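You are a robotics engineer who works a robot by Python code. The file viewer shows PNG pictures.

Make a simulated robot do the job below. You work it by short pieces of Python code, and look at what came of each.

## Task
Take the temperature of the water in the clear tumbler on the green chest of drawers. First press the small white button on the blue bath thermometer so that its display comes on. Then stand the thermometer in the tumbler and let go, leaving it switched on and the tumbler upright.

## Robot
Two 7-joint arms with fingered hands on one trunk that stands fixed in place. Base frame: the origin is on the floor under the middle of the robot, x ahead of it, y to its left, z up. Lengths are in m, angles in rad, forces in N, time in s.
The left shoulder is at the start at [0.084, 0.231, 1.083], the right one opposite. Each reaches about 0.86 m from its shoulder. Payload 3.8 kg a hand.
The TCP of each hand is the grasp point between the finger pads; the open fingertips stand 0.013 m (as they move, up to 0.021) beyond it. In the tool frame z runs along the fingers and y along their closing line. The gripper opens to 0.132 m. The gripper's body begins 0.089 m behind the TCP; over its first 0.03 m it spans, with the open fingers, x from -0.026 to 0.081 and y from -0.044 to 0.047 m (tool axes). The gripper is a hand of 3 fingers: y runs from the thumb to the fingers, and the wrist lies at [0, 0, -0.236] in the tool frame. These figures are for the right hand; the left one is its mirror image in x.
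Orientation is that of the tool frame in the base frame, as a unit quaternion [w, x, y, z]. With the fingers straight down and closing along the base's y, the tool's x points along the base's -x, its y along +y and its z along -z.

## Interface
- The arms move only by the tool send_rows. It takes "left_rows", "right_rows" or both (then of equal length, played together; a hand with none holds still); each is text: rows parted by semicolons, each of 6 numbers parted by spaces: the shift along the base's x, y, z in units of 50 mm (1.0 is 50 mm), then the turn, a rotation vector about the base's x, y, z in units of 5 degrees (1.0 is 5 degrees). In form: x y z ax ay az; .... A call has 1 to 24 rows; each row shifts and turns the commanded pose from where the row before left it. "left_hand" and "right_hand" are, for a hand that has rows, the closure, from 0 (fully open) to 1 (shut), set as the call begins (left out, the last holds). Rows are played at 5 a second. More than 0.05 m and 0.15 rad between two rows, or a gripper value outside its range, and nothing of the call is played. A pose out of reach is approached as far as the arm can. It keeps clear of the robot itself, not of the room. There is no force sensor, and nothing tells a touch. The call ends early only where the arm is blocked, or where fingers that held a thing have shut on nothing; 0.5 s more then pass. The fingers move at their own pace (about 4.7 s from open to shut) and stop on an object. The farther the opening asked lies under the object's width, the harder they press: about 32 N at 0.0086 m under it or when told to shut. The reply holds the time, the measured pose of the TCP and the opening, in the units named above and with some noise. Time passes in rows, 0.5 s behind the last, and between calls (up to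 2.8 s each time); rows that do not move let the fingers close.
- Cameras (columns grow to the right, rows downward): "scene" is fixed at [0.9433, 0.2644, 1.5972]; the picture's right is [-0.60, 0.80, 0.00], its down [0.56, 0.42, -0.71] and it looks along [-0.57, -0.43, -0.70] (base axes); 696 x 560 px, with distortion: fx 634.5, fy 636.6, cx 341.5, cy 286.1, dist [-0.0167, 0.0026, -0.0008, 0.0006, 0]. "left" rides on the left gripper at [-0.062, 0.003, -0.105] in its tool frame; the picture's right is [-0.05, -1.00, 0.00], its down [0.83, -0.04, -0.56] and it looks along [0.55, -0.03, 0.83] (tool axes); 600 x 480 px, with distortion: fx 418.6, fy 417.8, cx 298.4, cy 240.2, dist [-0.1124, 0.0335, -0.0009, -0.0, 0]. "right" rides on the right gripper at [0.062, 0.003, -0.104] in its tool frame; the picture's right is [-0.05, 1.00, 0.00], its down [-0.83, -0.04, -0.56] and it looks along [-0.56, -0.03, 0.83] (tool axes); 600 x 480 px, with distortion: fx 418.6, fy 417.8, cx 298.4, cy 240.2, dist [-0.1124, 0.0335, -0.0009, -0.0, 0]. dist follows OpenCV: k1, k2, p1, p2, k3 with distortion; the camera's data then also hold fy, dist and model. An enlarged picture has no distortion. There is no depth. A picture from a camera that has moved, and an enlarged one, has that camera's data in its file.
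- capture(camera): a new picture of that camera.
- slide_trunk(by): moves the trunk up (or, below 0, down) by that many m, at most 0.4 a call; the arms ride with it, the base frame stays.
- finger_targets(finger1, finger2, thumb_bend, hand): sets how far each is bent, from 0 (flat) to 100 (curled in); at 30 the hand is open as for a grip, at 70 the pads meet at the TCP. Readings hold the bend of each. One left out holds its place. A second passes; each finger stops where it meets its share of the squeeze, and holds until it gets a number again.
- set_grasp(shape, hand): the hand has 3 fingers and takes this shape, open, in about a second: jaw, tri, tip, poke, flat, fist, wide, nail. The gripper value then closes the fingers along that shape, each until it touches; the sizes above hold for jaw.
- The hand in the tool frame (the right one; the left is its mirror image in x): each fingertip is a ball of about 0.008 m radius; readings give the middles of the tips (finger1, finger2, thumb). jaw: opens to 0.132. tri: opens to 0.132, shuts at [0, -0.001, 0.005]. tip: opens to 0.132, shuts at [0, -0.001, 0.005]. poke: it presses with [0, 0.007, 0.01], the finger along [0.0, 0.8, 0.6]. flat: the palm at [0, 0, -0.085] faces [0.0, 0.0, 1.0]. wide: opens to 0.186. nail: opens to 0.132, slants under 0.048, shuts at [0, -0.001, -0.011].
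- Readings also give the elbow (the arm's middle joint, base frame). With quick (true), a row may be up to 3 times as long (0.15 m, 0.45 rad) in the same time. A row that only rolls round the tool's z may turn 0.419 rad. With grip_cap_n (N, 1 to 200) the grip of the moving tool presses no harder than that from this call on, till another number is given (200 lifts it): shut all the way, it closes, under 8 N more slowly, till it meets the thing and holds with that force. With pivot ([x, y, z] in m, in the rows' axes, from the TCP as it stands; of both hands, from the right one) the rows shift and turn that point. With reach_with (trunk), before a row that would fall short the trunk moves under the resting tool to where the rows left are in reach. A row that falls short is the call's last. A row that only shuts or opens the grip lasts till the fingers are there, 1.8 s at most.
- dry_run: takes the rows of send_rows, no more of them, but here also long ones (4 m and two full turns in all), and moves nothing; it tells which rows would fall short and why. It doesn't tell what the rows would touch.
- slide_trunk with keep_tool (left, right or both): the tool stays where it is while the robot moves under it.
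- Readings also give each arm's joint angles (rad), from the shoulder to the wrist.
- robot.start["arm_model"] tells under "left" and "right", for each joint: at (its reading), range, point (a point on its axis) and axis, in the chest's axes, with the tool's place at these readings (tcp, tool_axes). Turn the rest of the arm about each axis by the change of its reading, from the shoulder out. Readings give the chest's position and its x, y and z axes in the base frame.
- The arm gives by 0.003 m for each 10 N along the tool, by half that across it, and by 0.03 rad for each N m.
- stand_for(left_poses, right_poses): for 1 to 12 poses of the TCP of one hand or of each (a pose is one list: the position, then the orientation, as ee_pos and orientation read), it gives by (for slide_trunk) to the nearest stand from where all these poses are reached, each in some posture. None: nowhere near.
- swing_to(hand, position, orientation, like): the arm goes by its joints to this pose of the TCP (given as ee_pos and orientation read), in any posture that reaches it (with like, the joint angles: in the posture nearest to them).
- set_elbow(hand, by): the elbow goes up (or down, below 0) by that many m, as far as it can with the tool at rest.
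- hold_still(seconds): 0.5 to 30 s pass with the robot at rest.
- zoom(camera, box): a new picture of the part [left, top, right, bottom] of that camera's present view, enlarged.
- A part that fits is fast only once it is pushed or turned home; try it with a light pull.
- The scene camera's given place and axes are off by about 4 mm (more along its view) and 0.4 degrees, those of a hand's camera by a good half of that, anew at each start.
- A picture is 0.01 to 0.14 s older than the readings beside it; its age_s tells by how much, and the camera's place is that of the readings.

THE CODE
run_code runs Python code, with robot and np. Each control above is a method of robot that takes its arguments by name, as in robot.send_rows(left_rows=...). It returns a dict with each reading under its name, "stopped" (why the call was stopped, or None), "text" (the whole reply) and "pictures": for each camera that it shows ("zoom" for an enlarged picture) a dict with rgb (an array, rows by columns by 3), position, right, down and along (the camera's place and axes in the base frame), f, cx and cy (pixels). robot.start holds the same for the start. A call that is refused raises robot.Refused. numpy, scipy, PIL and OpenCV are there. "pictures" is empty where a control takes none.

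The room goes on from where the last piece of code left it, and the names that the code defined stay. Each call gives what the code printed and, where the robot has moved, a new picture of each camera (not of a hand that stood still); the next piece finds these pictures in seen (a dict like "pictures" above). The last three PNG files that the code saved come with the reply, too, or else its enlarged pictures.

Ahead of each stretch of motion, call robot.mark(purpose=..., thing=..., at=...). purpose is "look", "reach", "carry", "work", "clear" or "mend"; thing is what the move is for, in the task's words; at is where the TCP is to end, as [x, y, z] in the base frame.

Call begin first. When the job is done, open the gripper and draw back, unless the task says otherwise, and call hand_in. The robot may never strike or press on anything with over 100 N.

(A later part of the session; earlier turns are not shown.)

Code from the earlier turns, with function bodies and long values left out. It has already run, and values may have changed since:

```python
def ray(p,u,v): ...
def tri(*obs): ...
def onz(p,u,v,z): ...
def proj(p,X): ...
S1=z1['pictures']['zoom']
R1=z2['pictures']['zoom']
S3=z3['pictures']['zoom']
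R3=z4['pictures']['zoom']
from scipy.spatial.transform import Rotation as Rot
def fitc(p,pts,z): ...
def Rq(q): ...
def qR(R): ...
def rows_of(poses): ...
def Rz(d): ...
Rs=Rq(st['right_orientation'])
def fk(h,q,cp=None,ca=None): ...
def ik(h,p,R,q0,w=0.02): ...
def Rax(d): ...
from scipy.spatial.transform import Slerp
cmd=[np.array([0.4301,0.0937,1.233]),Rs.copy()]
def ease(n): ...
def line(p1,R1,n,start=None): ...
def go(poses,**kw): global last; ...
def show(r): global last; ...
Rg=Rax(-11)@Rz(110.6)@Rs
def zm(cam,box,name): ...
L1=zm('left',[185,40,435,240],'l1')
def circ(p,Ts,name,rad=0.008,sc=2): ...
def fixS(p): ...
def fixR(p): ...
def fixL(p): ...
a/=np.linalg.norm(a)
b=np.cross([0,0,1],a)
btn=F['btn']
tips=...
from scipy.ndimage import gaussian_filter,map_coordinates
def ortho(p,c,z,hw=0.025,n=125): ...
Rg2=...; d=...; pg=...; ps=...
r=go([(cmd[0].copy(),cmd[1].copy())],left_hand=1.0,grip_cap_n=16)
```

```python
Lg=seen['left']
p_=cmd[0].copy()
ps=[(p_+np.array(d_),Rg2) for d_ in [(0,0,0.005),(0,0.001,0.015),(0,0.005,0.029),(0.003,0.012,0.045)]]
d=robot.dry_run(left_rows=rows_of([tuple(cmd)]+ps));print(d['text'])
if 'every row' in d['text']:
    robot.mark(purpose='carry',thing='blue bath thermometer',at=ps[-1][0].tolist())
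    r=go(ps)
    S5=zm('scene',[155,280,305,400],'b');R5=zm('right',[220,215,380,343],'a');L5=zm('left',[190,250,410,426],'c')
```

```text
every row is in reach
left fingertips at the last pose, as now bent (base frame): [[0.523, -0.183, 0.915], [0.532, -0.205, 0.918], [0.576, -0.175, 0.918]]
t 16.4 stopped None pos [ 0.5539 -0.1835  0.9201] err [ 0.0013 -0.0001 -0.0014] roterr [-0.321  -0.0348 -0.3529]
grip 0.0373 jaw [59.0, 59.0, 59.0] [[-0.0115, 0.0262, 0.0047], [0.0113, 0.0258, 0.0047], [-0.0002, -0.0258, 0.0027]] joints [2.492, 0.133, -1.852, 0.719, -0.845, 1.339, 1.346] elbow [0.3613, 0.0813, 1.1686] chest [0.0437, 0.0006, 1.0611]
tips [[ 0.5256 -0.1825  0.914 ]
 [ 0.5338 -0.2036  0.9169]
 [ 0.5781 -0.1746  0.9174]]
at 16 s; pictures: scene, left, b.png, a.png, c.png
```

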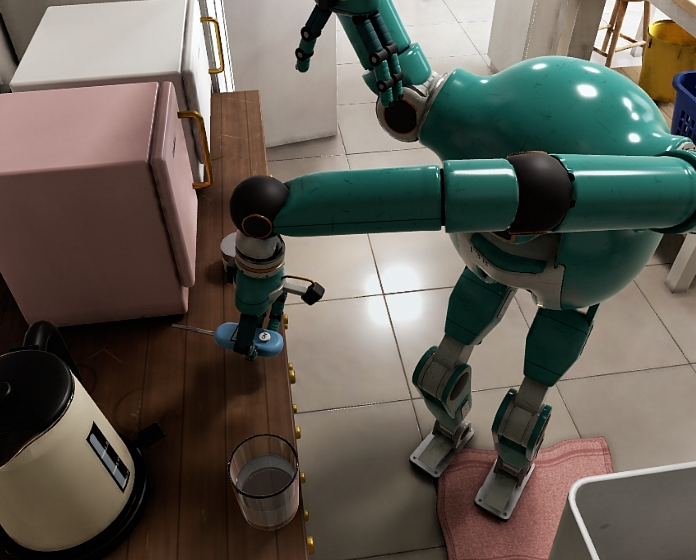

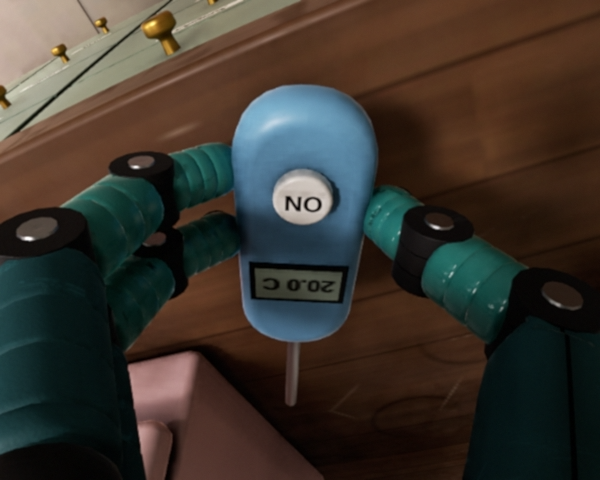

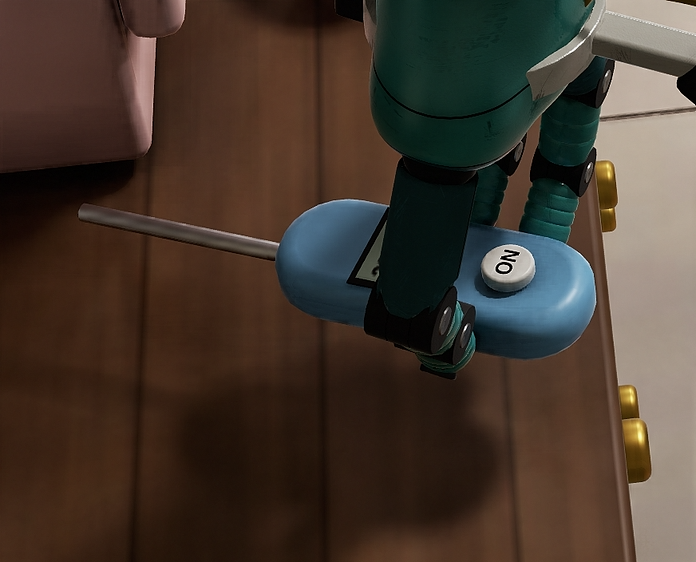

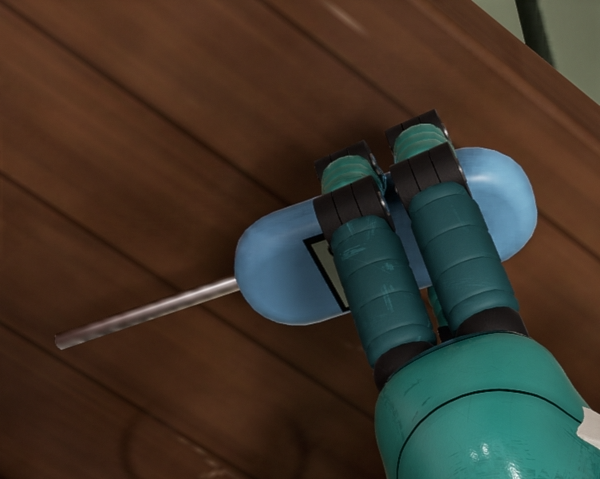

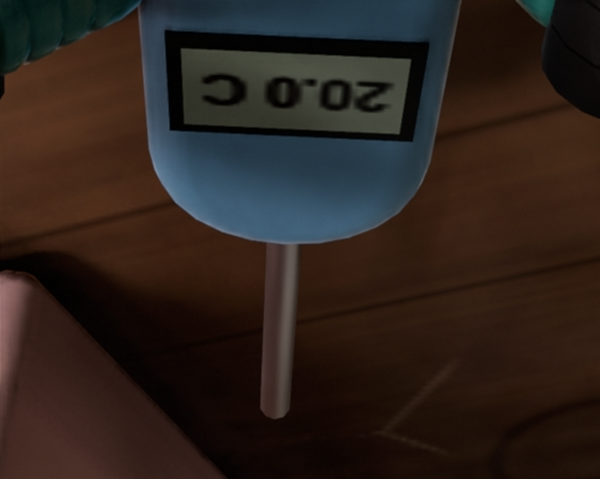

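```python
tipw,e=tri((fixS(S5),81,213),(fixR(R5),58,343),(fixL(L5),275,410));print(tipw,e)
btnw,e=tri((fixS(S5),508,263),(fixL(seen['left']),303,201));print(btnw,e)
rootw,e=tri((fixS(S5),277,250),(fixR(R5),237,284));print(rootw,e)
d1w,e=tri((fixR(R5),303,240),(fixL(L5),169,130),(fixS(S5),387,207));print(d1w,e)
tipT=cmd[1].T@(tipw-cmd[0]);btnT=cmd[1].T@(btnw-cmd[0])
aw=tipw-(btnw-[0,0,0.0165]);aw/=np.linalg.norm(aw);print(aw,(tipw-rootw)/np.linalg.norm(tipw-rootw))
aT=cmd[1].T@aw;print(tipT,btnT,aT)
C=np.array([0.7075,-0.0305,0])
hd=np.radians(-12);u=np.array([np.cos(hd),np.sin(hd),0]);v=np.cross([0,0,1],u)
pitch0=np.degrees(np.arcsin(-aw[2]));head0=np.degrees(np.arctan2(aw[1],aw[0]))
dp=60-pitch0;dy=(-180-12)-head0;print(pitch0,head0,dp,dy)
ax=np.cross([0,0,1],aw);ax/=np.linalg.norm(ax)
Rf=Rz(dy)@Rax(dp)@cmd[1]
ph=C+0.005*u+[0,0,0.972]-Rf@tipT;print(ph,Rf@aT,Rf[:,2])
n=24;ps=[]
for t,s in zip((np.arange(n+1)/n)[1:],ease(n)[1:]):
    sy=s;sp=s
    sx=1-(1-t)**1.5
    sz=1-(1-t)**2.2+0.10*np.sin(np.pi*t**2)
    p=cmd[0]+(ph-cmd[0])*[0.5*sx+0.5*s,1-(1-t)**2,sz]
    ps.append((p,Rz(dy*sy)@Rax(dp*sp)@cmd[1]))
q=np.array(last['left_joint angles'])
for p,R in ps:
    tp=p+R@tipT;q,e=ik('left',p,R,q)
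    print(p,tp,'fridge',np.linalg.norm(tp[:2]-[0.54,-0.325]).round(3),'glass',np.linalg.norm(tp[:2]-C[:2]).round(3),q.round(2),round(e,3))
d=robot.dry_run(left_rows=rows_of([tuple(cmd)]+ps));print(d['text'])
print(max(Rot.from_matrix(B[1]@A[1].T).magnitude() for A,B in zip(ps[:-1],ps[1:])))
```

```text
[ 0.6033 -0.3076  0.9089] [0.001070116450505427, 0.0014515269574742046, 0.001024633726285297]
[ 0.5495 -0.1731  0.9274] [7.612545495062624e-06, 7.612545495150896e-06]
[ 0.5792 -0.2446  0.9116] [0.0005089900180915346, 0.0005089900180915469]
[ 0.552  -0.2216  0.9226] [0.0009369823566499926, 0.0008613479897749436, 0.000219094892984392]
[ 0.3717 -0.9282 -0.0134] [ 0.357  -0.9333 -0.04  ]
[ 0.1317 -0.0035  0.0288] [-0.0099 -0.0007 -0.0072] [ 0.9907 -0.0189  0.1351]
0.7657065756104413 -68.17531966901403 59.234293424389556 -123.82468033098597
[ 0.7692 -0.0427  1.0937] [-0.4891  0.104  -0.866 ] [ 0.7737 -0.1621 -0.6124]
[ 0.5618 -0.1719  0.937 ] [ 0.6061 -0.2982  0.9212] fridge 0.071 glass 0.286 [ 2.49  0.1  -1.84  0.59 -0.84  1.44  1.23] 0.0
[ 0.5714 -0.1609  0.9519] [ 0.6078 -0.2892  0.9322] fridge 0.077 glass 0.277 [ 2.47  0.03 -1.84  0.38 -0.84  1.56  1.08] 0.001
[ 0.5813 -0.1504  0.9662] [ 0.6085 -0.2802  0.942 ] fridge 0.082 glass 0.269 [ 2.46 -0.03 -1.83  0.19 -0.87  1.66  0.91] 0.052
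[ 0.5915 -0.1404  0.9799] [ 0.6083 -0.2709  0.9508] fridge 0.087 glass 0.26 [ 2.47 -0.01 -1.81  0.19 -0.92  1.69  0.82] 0.127
[ 0.6019 -0.1309  0.993 ] [ 0.6074 -0.2611  0.9586] fridge 0.093 glass 0.251 [ 2.49  0.01 -1.77  0.19 -0.98  1.71  0.72] 0.203
[ 0.6125 -0.1218  1.0056] [ 0.606  -0.2503  0.9654] fridge 0.1 glass 0.242 [ 2.5   0.02 -1.74  0.19 -1.06  1.73  0.61] 0.275
[ 0.6232 -0.1133  1.0176] [ 0.6044 -0.2385  0.9714] fridge 0.108 glass 0.232 [ 2.51  0.03 -1.71  0.19 -1.13  1.74  0.5 ] 0.338
[ 0.634  -0.1052  1.029 ] [ 0.6031 -0.2255  0.9766] fridge 0.118 glass 0.221 [ 2.52  0.03 -1.69  0.19 -1.2   1.74  0.38] 0.388
[ 0.6448 -0.0976  1.0398] [ 0.6022 -0.2113  0.9812] fridge 0.13 glass 0.209 [ 2.53  0.04 -1.67  0.19 -1.28  1.73  0.26] 0.421
[ 0.6556 -0.0905  1.05  ] [ 0.6023 -0.196   0.9851] fridge 0.143 glass 0.196 [ 2.54  0.04 -1.66  0.19 -1.34  1.72  0.13] 0.436
[ 0.6662 -0.084   1.0596] [ 0.6036 -0.1798  0.9884] fridge 0.159 glass 0.182 [ 2.54  0.04 -1.65  0.19 -1.41  1.7   0.01] 0.432
[ 0.6768 -0.0778  1.0684] [ 0.6063 -0.163   0.9912] fridge 0.175 glass 0.167 [ 2.55  0.04 -1.65  0.19 -1.46  1.67 -0.11] 0.409
[ 0.6871 -0.0722  1.0765] [ 0.6107 -0.146   0.9935] fridge 0.192 glass 0.151 [ 2.55  0.04 -1.65  0.19 -1.51  1.64 -0.23] 0.368
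[ 0.6971 -0.0671  1.0837] [ 0.6166 -0.1291  0.9952] fridge 0.21 glass 0.134 [ 2.55  0.05 -1.64  0.19 -1.56  1.6  -0.34] 0.313
[ 0.7069 -0.0625  1.09  ] [ 0.6242 -0.1128  0.9963] fridge 0.228 glass 0.117 [ 2.55  0.06 -1.64  0.19 -1.59  1.55 -0.44] 0.247
[ 0.7163 -0.0583  1.0953] [ 0.6331 -0.0975  0.9967] fridge 0.246 glass 0.1 [ 2.55  0.07 -1.63  0.19 -1.61  1.5  -0.54] 0.173
[ 0.7252 -0.0546  1.0995] [ 0.6432 -0.0835  0.9965] fridge 0.263 glass 0.083 [ 2.54  0.08 -1.63  0.19 -1.62  1.45 -0.64] 0.096
[ 0.7337 -0.0515  1.1025] [ 0.654  -0.071   0.9955] fridge 0.278 glass 0.067 [ 2.54  0.1  -1.62  0.19 -1.62  1.4  -0.73] 0.018
[ 0.7416 -0.0488  1.1042] [ 0.6652 -0.0602  0.9936] fridge 0.293 glass 0.052 [ 2.54  0.27 -1.63  0.53 -1.65  1.33 -0.64] 0.001
[ 0.7488 -0.0466  1.1045] [ 0.6764 -0.0512  0.9909] fridge 0.306 glass 0.037 [ 2.53  0.37 -1.63  0.69 -1.68  1.25 -0.63] 0.0
[ 0.7553 -0.0449  1.1035] [ 0.6871 -0.0439  0.9873] fridge 0.317 glass 0.024 [ 2.52  0.44 -1.63  0.8  -1.7   1.17 -0.64] 0.0
[ 0.761  -0.0436  1.1013] [ 0.697  -0.0383  0.9828] fridge 0.327 glass 0.013 [ 2.5   0.49 -1.63  0.88 -1.72  1.1  -0.66] 0.0
[ 0.7658 -0.0429  1.098 ] [ 0.7056 -0.0342  0.9776] fridge 0.335 glass 0.004 [ 2.48  0.54 -1.62  0.94 -1.74  1.04 -0.68] 0.0
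[ 0.7692 -0.0427  1.0937] [ 0.7124 -0.0315  0.972 ] fridge 0.34 glass 0.005 [ 2.47  0.57 -1.62  0.98 -1.76  0.98 -0.69] 0.0
left hand would fall short: row 3, 4, 5, 6, 7, 8, 9, 10, 11, 12, 13 (row 3: the arm is stretched; short by 0.01 m and 0.035 rad; another posture of the arm reaches the last pose; with reach_with the robot looks for a place from which the rows are in reach)
left fingertips at the last pose, as now bent (base frame): [[0.785, -0.021, 1.1], [0.771, -0.017, 1.081], [0.765, -0.069, 1.091]]
0.12459047213793485
at 16 s; pictures: scene
```

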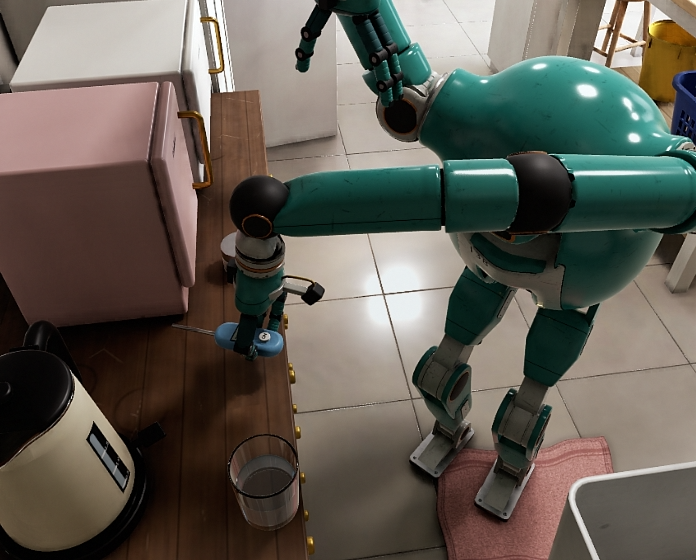

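```python
wT=np.array([0,0,-0.236])
w0=cmd[0]+cmd[1]@wT;w1=ph+Rf@wT
n=22;ps=[]
for t,s in zip((np.arange(n+1)/n)[1:],ease(n)[1:]):
    sp=3*t**2-2*t**3
    R=Rz(dy*s)@Rax(dp*sp**1.15)@cmd[1]
    w=w0+(w1-w0)*[s,1-(1-t)**1.5,0]
    p=w-R@wT
    p[2]=cmd[0][2]+(ph[2]-cmd[0][2])*(1-(1-t)**1.9+0.06*np.sin(np.pi*t**3))
    ps.append((p,R))
q=np.array(last['left_joint angles'])
for p,R in ps:
    tp=p+R@tipT;q,e=ik('left',p,R,q)
    print(p,tp,'fridge',np.linalg.norm(tp[:2]-[0.54,-0.325]).round(3),'glass',np.linalg.norm(tp[:2]-C[:2]).round(3),q.round(2),round(e,3))
d=robot.dry_run(left_rows=rows_of([tuple(cmd)]+ps));print(d['text'])
print(max(Rot.from_matrix(B[1]@A[1].T).magnitude() for A,B in zip(ps[:-1],ps[1:])))
```

```text
[ 0.552 -0.173  0.936] [ 0.5957 -0.2999  0.9231] fridge 0.061 glass 0.292 [ 2.51  0.17 -1.84  0.74 -0.84  1.37  1.29] 0.0
[ 0.5509 -0.1611  0.95  ] [ 0.5859 -0.2904  0.9357] fridge 0.057 glass 0.287 [ 2.53  0.21 -1.82  0.77 -0.84  1.4   1.22] 0.0
[ 0.5497 -0.1471  0.9634] [ 0.5744 -0.2785  0.9464] fridge 0.058 glass 0.282 [ 2.54  0.24 -1.81  0.79 -0.84  1.44  1.14] 0.0
[ 0.5491 -0.131   0.9763] [ 0.562  -0.2636  0.9554] fridge 0.065 glass 0.275 [ 2.56  0.27 -1.8   0.81 -0.85  1.48  1.05] 0.0
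[ 0.5497 -0.1129  0.9886] [ 0.5498 -0.2452  0.9627] fridge 0.08 glass 0.266 [ 2.57  0.3  -1.8   0.82 -0.86  1.54  0.94] 0.0
[ 0.5525 -0.093   1.0003] [ 0.5389 -0.2233  0.9684] fridge 0.102 glass 0.256 [ 2.59  0.32 -1.8   0.82 -0.89  1.59  0.82] 0.0
[ 0.5582 -0.0721  1.0116] [ 0.5307 -0.1982  0.9727] fridge 0.127 glass 0.244 [ 2.6   0.34 -1.81  0.82 -0.92  1.64  0.7 ] 0.0
[ 0.5672 -0.0509  1.0223] [ 0.5263 -0.1707  0.9758] fridge 0.155 glass 0.229 [ 2.61  0.36 -1.82  0.82 -0.96  1.68  0.56] 0.0
[ 0.5799 -0.0306  1.0325] [ 0.5265 -0.1417  0.9779] fridge 0.184 glass 0.212 [ 2.63  0.37 -1.84  0.82 -1.01  1.7   0.41] 0.0
[ 0.5961 -0.0123  1.0423] [ 0.5319 -0.1127  0.9792] fridge 0.212 glass 0.194 [ 2.64  0.39 -1.86  0.82 -1.07  1.69  0.27] 0.0
[0.6153 0.003  1.0515] [ 0.5424 -0.085   0.9801] fridge 0.24 glass 0.174 [ 2.65  0.4  -1.88  0.82 -1.13  1.67  0.12] 0.0
[0.6367 0.0145 1.0603] [ 0.5577 -0.0602  0.9806] fridge 0.265 glass 0.153 [ 2.65  0.42 -1.9   0.83 -1.2   1.62 -0.01] 0.0
[0.6593 0.0215 1.0685] [ 0.5768 -0.0394  0.981 ] fridge 0.288 glass 0.131 [ 2.66  0.43 -1.91  0.84 -1.26  1.56 -0.13] 0.0
[0.6817 0.024  1.076 ] [ 0.5983 -0.0235  0.9814] fridge 0.307 glass 0.109 [ 2.66  0.45 -1.92  0.86 -1.32  1.47 -0.23] 0.0
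[0.703  0.0222 1.0829] [ 0.621  -0.0128  0.9818] fridge 0.323 glass 0.088 [ 2.66  0.46 -1.93  0.87 -1.37  1.38 -0.32] 0.0
[0.722  0.0167 1.0888] [ 0.6431 -0.0071  0.9821] fridge 0.334 glass 0.068 [ 2.65  0.48 -1.93  0.89 -1.42  1.29 -0.39] 0.0
[0.7381 0.0084 1.0937] [ 0.6635 -0.006   0.9823] fridge 0.342 glass 0.05 [ 2.64  0.49 -1.93  0.91 -1.47  1.19 -0.45] 0.0
[ 0.7508 -0.0018  1.0972] [ 0.681  -0.0084  0.9821] fridge 0.347 glass 0.034 [ 2.63  0.51 -1.92  0.93 -1.5   1.1  -0.51] 0.0
[ 0.76   -0.0128  1.0991] [ 0.6949 -0.0133  0.9811] fridge 0.348 glass 0.021 [ 2.62  0.52 -1.91  0.94 -1.53  1.02 -0.55] 0.0
[ 0.766  -0.0237  1.0992] [ 0.7049 -0.0194  0.9791] fridge 0.347 glass 0.011 [ 2.6   0.53 -1.9   0.96 -1.55  0.95 -0.6 ] 0.0
[ 0.7689 -0.0338  1.0974] [ 0.7107 -0.0257  0.976 ] fridge 0.345 glass 0.006 [ 2.59  0.54 -1.89  0.97 -1.56  0.89 -0.64] 0.0
[ 0.7692 -0.0427  1.0937] [ 0.7124 -0.0315  0.972 ] fridge 0.34 glass 0.005 [ 2.58  0.55 -1.87  0.98 -1.56  0.85 -0.68] 0.0
every row is in reach
left fingertips at the last pose, as now bent (base frame): [[0.785, -0.021, 1.1], [0.771, -0.017, 1.081], [0.765, -0.069, 1.091]]
0.14294842340797997
at 16 s; pictures: scene
```

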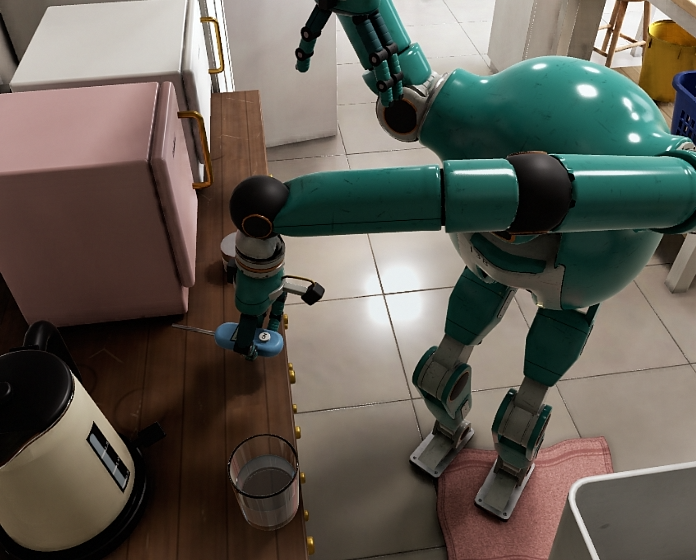

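```python
robot.mark(purpose='carry',thing='blue bath thermometer to the clear tumbler',at=ph.tolist())
r=go(ps)
S6=zm('scene',[150,370,350,531],'b');R6=zm('right',[370,300,530,428],'a');L6=zm('left',[150,240,450,480],'c')
tp=cmd[0]+cmd[1]@tipT
print(proj(fixS(S6),tp),proj(fixR(R6),tp),proj(fixL(L6),tp))
```

```text
t 21.2 stopped None pos [ 0.7686 -0.0441  1.0937] err [-0.0006 -0.0014 -0.    ] roterr [-0.0068 -0.0772  0.2231]
grip 0.0373 jaw [59.0, 60.0, 59.0] [[-0.0115, 0.0262, 0.0047], [0.0125, 0.0255, 0.0044], [-0.0002, -0.0258, 0.0027]] joints [2.585, 0.55, -1.885, 0.995, -1.555, 0.85, -0.661] elbow [0.3719, 0.2016, 1.2328] chest [0.0438, 0.0007, 1.0608]
tips [[ 0.7847 -0.0209  1.1004]
 [ 0.77   -0.0181  1.0815]
 [ 0.7653 -0.0698  1.0918]]
[[373.2535 307.5901]] [[303.0438 331.2005]] [[268.2489 310.5789]]
at 21 s; pictures: scene, left, b.png, a.png, c.png
```

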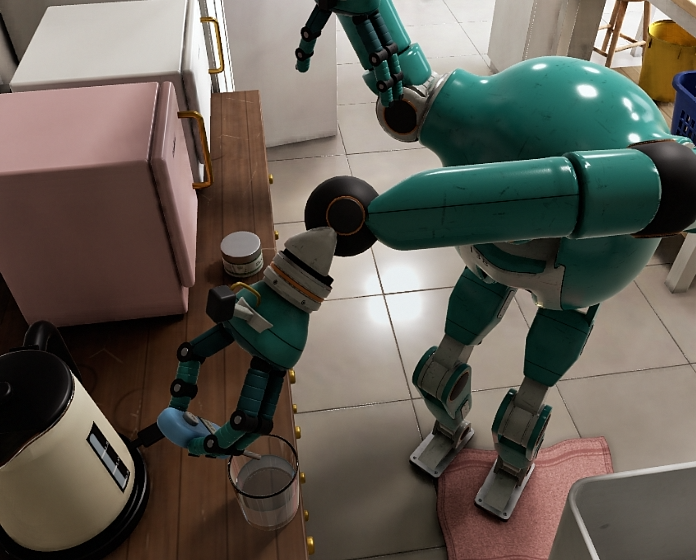

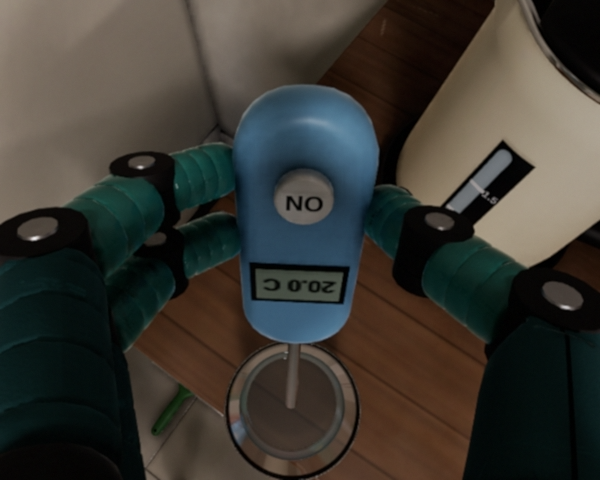

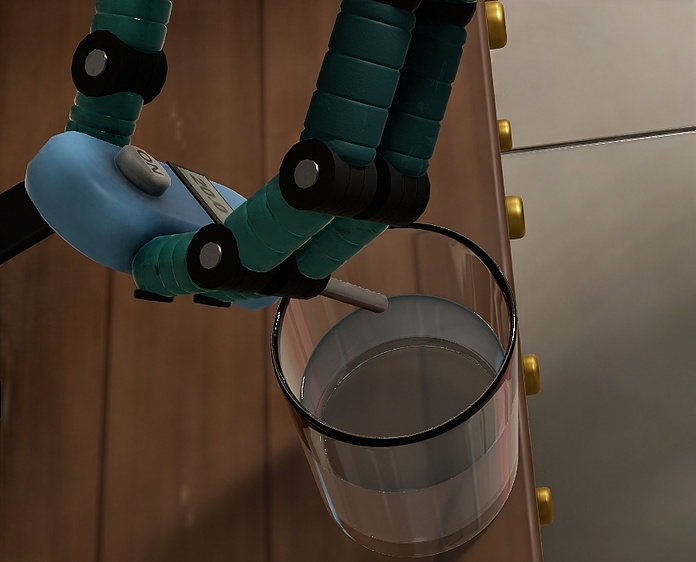

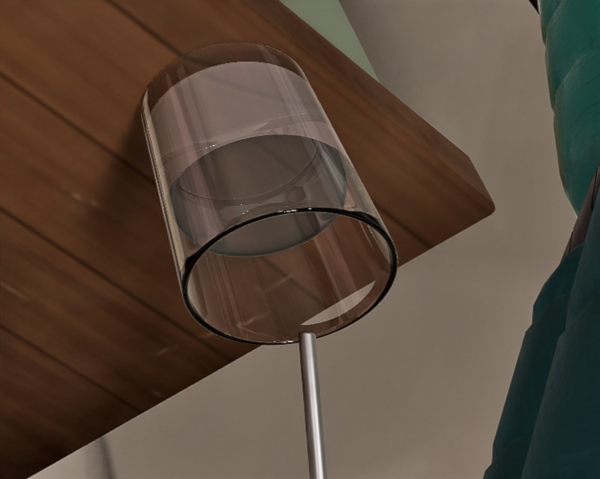

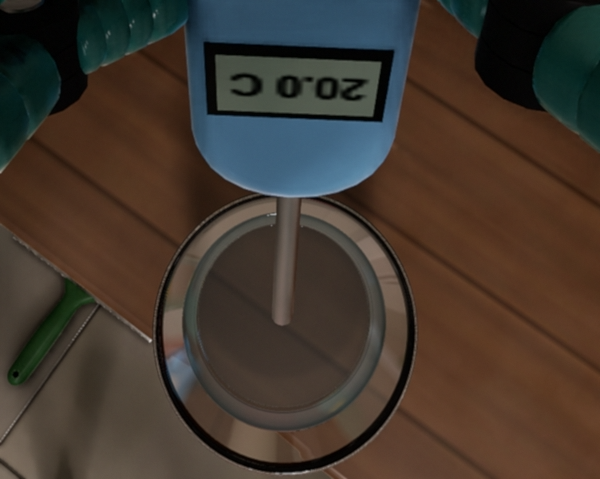

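```python
tipw,e=tri((fixS(S6),384,303),(fixR(R6),308,335),(fixL(L6),282,319));print('tip',tipw,e,tri((fixS(S6),384,303),(fixR(R6),308,335)))
btnw,e=tri((fixS(S6),149,163),(fixL(seen['left']),304,201));print('btn',btnw,e,np.linalg.norm(btnw-tipw))
rimL=[(153,338),(417,325),(288,475),(190,430),(383,428),(186,243),(380,230)]
for z in [0.95,0.953,0.956]: print('rimL',z,fitc(fixL(L6),rimL,z))
print('inner rim',fitc(fixL(L6),[(163,338),(408,325),(288,463),(197,422),(375,421),(193,250),(373,237)],0.953))
flL=[(196,312),(371,315),(282,412),(222,384),(345,383),(225,246),(343,243)]
flR=[(128,125),(160,88),(200,68),(255,59),(300,64),(335,82)]
flS=[(365,494),(300,481),(420,480),(460,452)]
wL=[(183,322),(385,325),(283,431),(212,396),(357,396),(215,244),(352,240)]
wR=[(152,240),(280,156),(395,222),(255,322),(200,180),(360,171)]
wS=[(365,163),(215,295),(340,426),(270,194),(455,191),(440,395)]
for z in [0.864,0.867,0.87,0.873]: print('floor',z,fitc(fixL(L6),flL,z)[0],fitc(fixR(R3),flR,z)[0],fitc(fixS(S3),flS,z)[0])
for z in [0.905,0.91,0.915,0.92]: print('water',z,fitc(fixL(L6),wL,z)[0],fitc(fixR(R3),wR,z)[0],fitc(fixS(S3),wS,z)[0])
print((tipw-C)@u,(tipw-C)@v,(btnw-C)@u,(btnw-C)@v)
```

```text
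tip [ 0.7099 -0.0318  0.9742] [0.002626284430703408, 0.0013004619807203252, 0.0031086484042626215] (array([ 0.7105, -0.0298,  0.9744]), [0.0011186603056545746, 0.0011186603056547344])
btn [ 0.7661 -0.046   1.105 ] [0.0012405986052368904, 0.0012405986052367627] 0.1431267569498316
rimL 0.95 (array([ 0.7064, -0.036 ,  0.0394]), np.float64(0.0005104575953343224))
rimL 0.953 (array([ 0.7066, -0.036 ,  0.0389]), np.float64(0.000504468651870614))
rimL 0.956 (array([ 0.7068, -0.036 ,  0.0385]), np.float64(0.0004984797085190174))
inner rim (array([ 0.7065, -0.036 ,  0.036 ]), np.float64(0.0005165818239681874))
floor 0.864 [ 0.7052 -0.0365  0.0355] [ 0.7191 -0.028   0.037 ] [ 0.7043 -0.0328  0.0347]
floor 0.867 [ 0.7054 -0.0364  0.0352] [ 0.7158 -0.0292  0.0368] [ 0.7053 -0.0316  0.0346]
floor 0.87 [ 0.7056 -0.0364  0.0348] [ 0.7126 -0.0305  0.0365] [ 0.7062 -0.0304  0.0344]
floor 0.873 [ 0.7057 -0.0364  0.0345] [ 0.7093 -0.0317  0.0363] [ 0.7072 -0.0291  0.0343]
water 0.905 [ 0.7059 -0.0362  0.0356] [ 0.7181 -0.029   0.0369] [ 0.7037 -0.0328  0.0366]
water 0.91 [ 0.7062 -0.0361  0.035 ] [ 0.7121 -0.0313  0.0364] [ 0.7054 -0.0307  0.0363]
water 0.915 [ 0.7065 -0.0361  0.0344] [ 0.7061 -0.0336  0.036 ] [ 0.7072 -0.0285  0.036 ]
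water 0.92 [ 0.7068 -0.0361  0.0338] [ 0.7002 -0.0358  0.0355] [ 0.7089 -0.0264  0.0358]
0.0025711086075151353 -0.0007414392380604528 0.060509718497162884 -0.00299415770491439
at 21 s; pictures: none, as the robot has not moved
```

```python
tipw=np.array([0.7103,-0.0299,0.9738])
tipT=cmd[1].T@(tipw-cmd[0])
Rf2=Rot.from_rotvec(v*np.radians(2)).as_matrix()@cmd[1]
pf=C-0.0285*u+[0,0,0.8755]-Rf2@tipT
ps=line(pf+np.array([0,0,0.006])+0.002*u,Rf2,8)+[(pf+np.array([0,0,0.0025])+0.001*u,Rf2),(pf,Rf2)]
d=robot.dry_run(left_rows=rows_of([tuple(cmd)]+ps));print(d['text'],pf)
if 'every row' in d['text']:
    robot.mark(purpose='carry',thing='blue bath thermometer into the clear tumbler',at=pf.tolist())
    r=go(ps)
    S7=zm('scene',[190,420,340,540],'b');R7=zm('right',[385,305,505,401],'a');L7=zm('left',[150,240,450,480],'c')
    tp=cmd[0]+cmd[1]@tipT
    print(proj(fixS(S7),tp),proj(fixR(R7),tp),proj(fixL(L7),tp))
```

```text
every row is in reach
left fingertips at the last pose, as now bent (base frame): [[0.758, -0.016, 0.999], [0.743, -0.014, 0.981], [0.738, -0.065, 0.99]] [ 0.7426 -0.0382  0.9933]
t 23.6 stopped None pos [ 0.7423 -0.0404  0.9927] err [-0.0003 -0.0022 -0.0006] roterr [ 0.0109  0.0877 -0.172 ]
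grip 0.0373 jaw [59.0, 60.0, 59.0] [[-0.0115, 0.0262, 0.0047], [0.0125, 0.0255, 0.0044], [-0.0002, -0.0258, 0.0027]] joints [2.543, 0.59, -2.007, 1.276, -1.763, 0.744, -0.323] elbow [0.3784, 0.2206, 1.2188] chest [0.0437, 0.0007, 1.0611]
tips [[ 0.7588 -0.0174  0.9989]
 [ 0.7435 -0.0143  0.9807]
 [ 0.7388 -0.066   0.9907]]
[[450.5625 294.6655]] [[275.1883  79.1642]] [[269.6999 313.2084]]
at 24 s; pictures: scene, left, b.png, a.png, c.png
```

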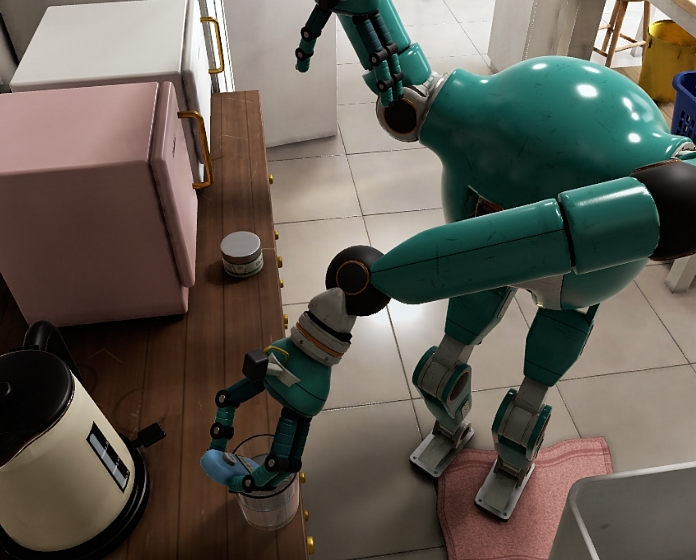

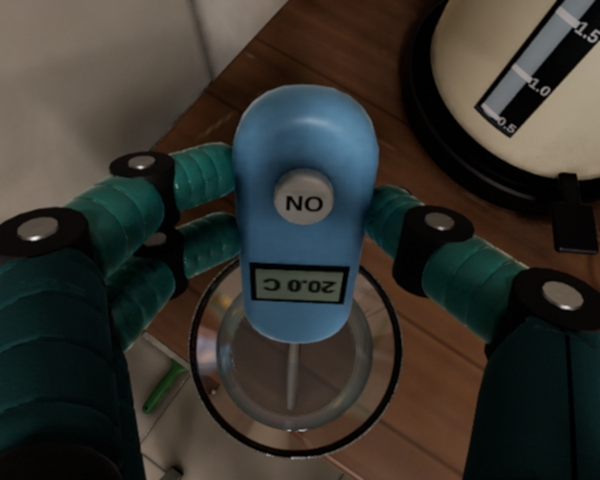

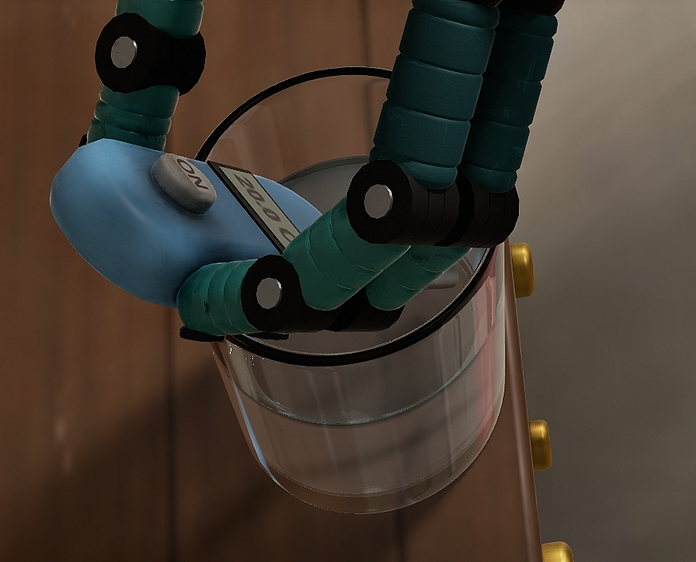

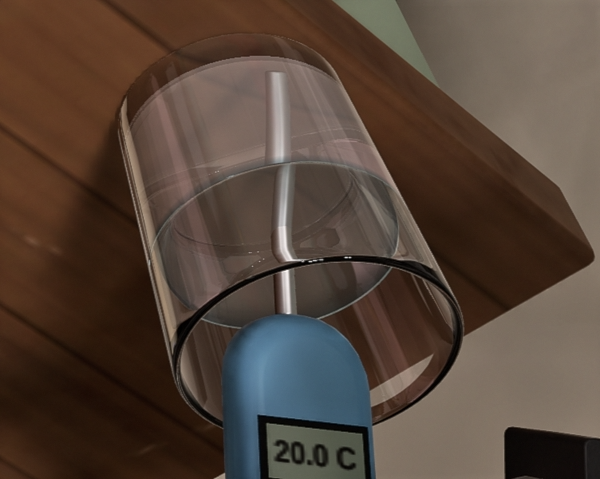

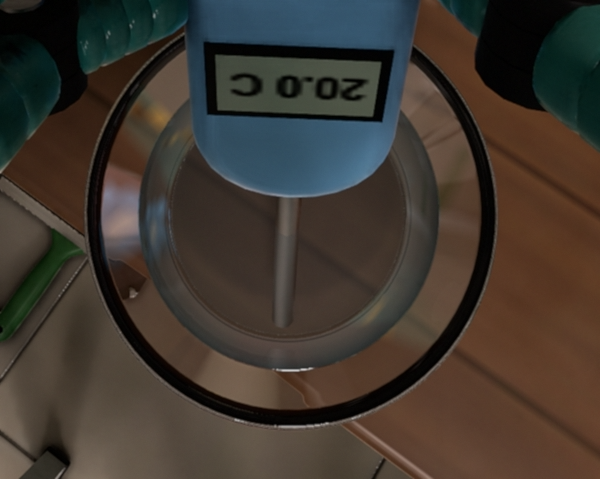

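```python
robot.mark(purpose='clear',thing='blue bath thermometer',at=cmd[0].tolist())
r=go([(cmd[0].copy(),cmd[1].copy())],left_hand=0.48)
S7=zm('scene',[180,420,340,548],'b');R7=zm('right',[360,305,540,449],'a')
```

```text
t 24.9 stopped None pos [ 0.7423 -0.0406  0.9931] err [-0.0003 -0.0024 -0.0002] roterr [ 0.0656  0.0804 -0.0206]
grip 0.0671 jaw [50.0, 50.0, 49.0] [[-0.012, 0.0425, 0.005], [0.0115, 0.0424, 0.0047], [-0.001, -0.0431, 0.0042]] joints [2.543, 0.59, -2.007, 1.276, -1.761, 0.744, -0.325] elbow [0.3784, 0.2206, 1.2188] chest [0.0436, 0.0007, 1.0611]
tips [[ 0.7628 -0.0017  0.9998]
 [ 0.7479  0.0018  0.982 ]
 [ 0.7367 -0.0835  0.9905]]
at 25 s; pictures: scene, left, b.png, a.png
```

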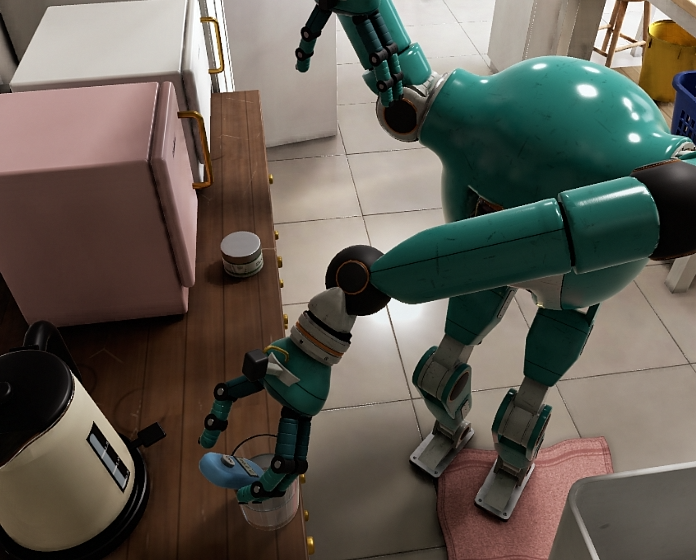

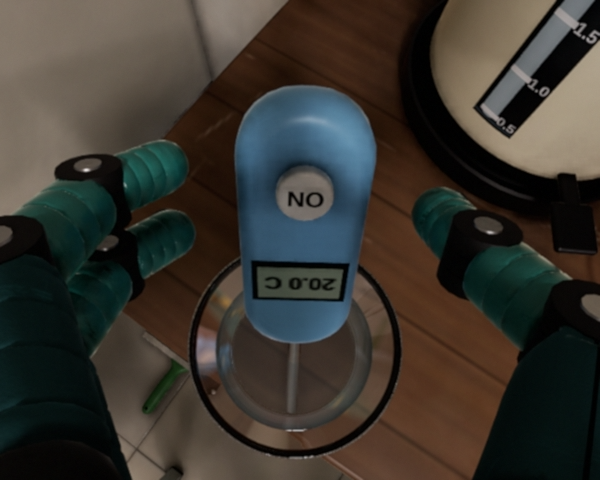

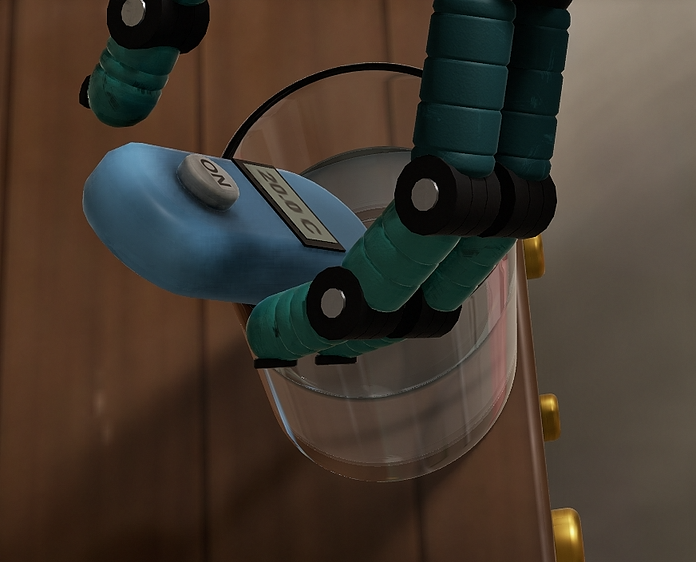

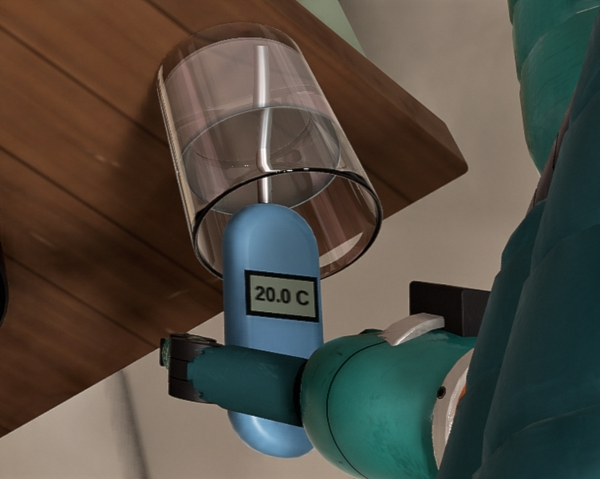

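```python
pe=cmd[0]-0.14*cmd[1][:,2]+[0,0,0.02]
ps=line(pe,cmd[1],10)
d=robot.dry_run(left_rows=rows_of([tuple(cmd)]+ps));print(d['text'],pe)
if 'every row' in d['text']:
    robot.mark(purpose='clear',thing='blue bath thermometer',at=pe.tolist())
    r=go(ps,left_hand=0.0)
    S8=zm('scene',[190,420,340,540],'b');R8=zm('right',[360,305,540,449],'a')
```

```text
every row is in reach
left fingertips at the last pose, as now bent (base frame): [[0.657, 0.021, 1.109], [0.642, 0.025, 1.09], [0.63, -0.06, 1.099]] [ 0.6373 -0.0161  1.1028]
t 27.4 stopped None pos [ 0.6354 -0.018   1.102 ] err [-0.0019 -0.0019 -0.0008] roterr [ 0.0656  0.0804 -0.0206]
grip 0.1319 jaw [30.0, 30.0, 30.0] [[-0.012, 0.0737, 0.005], [0.0123, 0.0737, 0.004], [0.0007, -0.0744, 0.0043]] joints [2.683, 0.857, -1.733, 1.674, -1.775, 1.089, -0.281] elbow [0.341, 0.2976, 1.2707] chest [0.0438, 0.0007, 1.0612]
tips [[ 0.6627  0.0513  1.1092]
 [ 0.6468  0.0552  1.0912]
 [ 0.622  -0.0912  1.0975]]
at 27 s; pictures: scene, left, b.png, a.png
```

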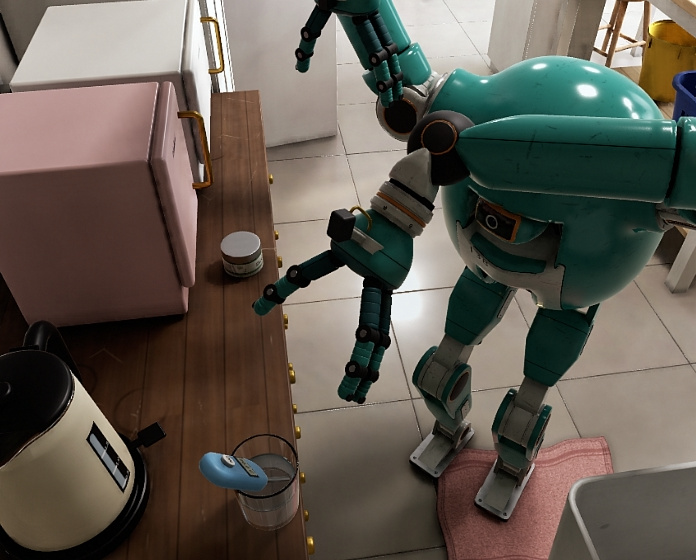

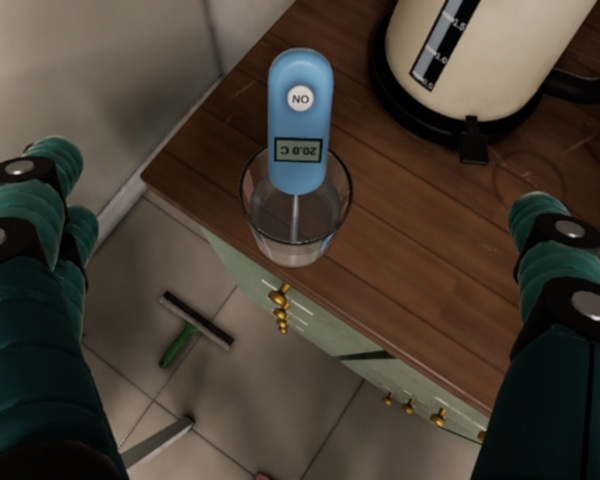

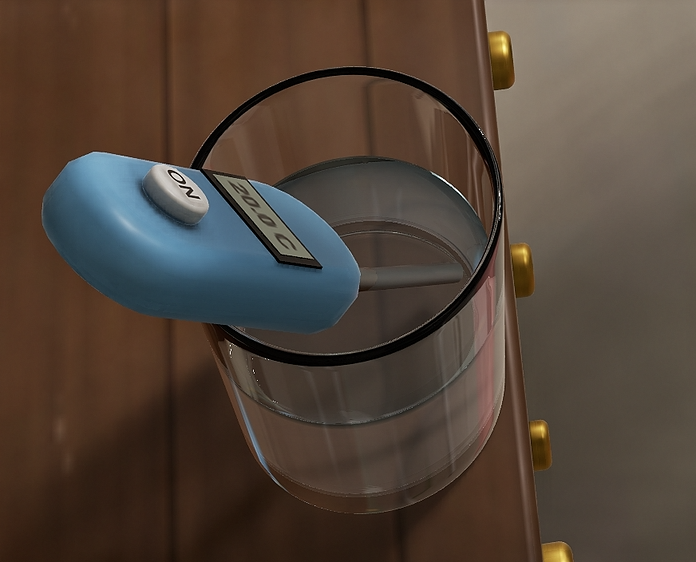

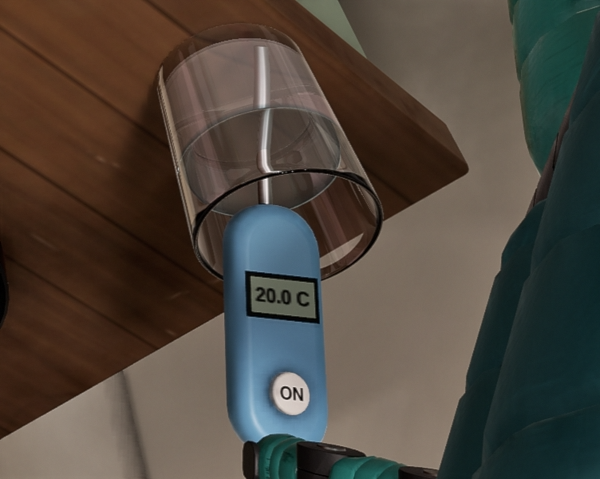

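Request:
hand_in()

```text
Handed in.
```

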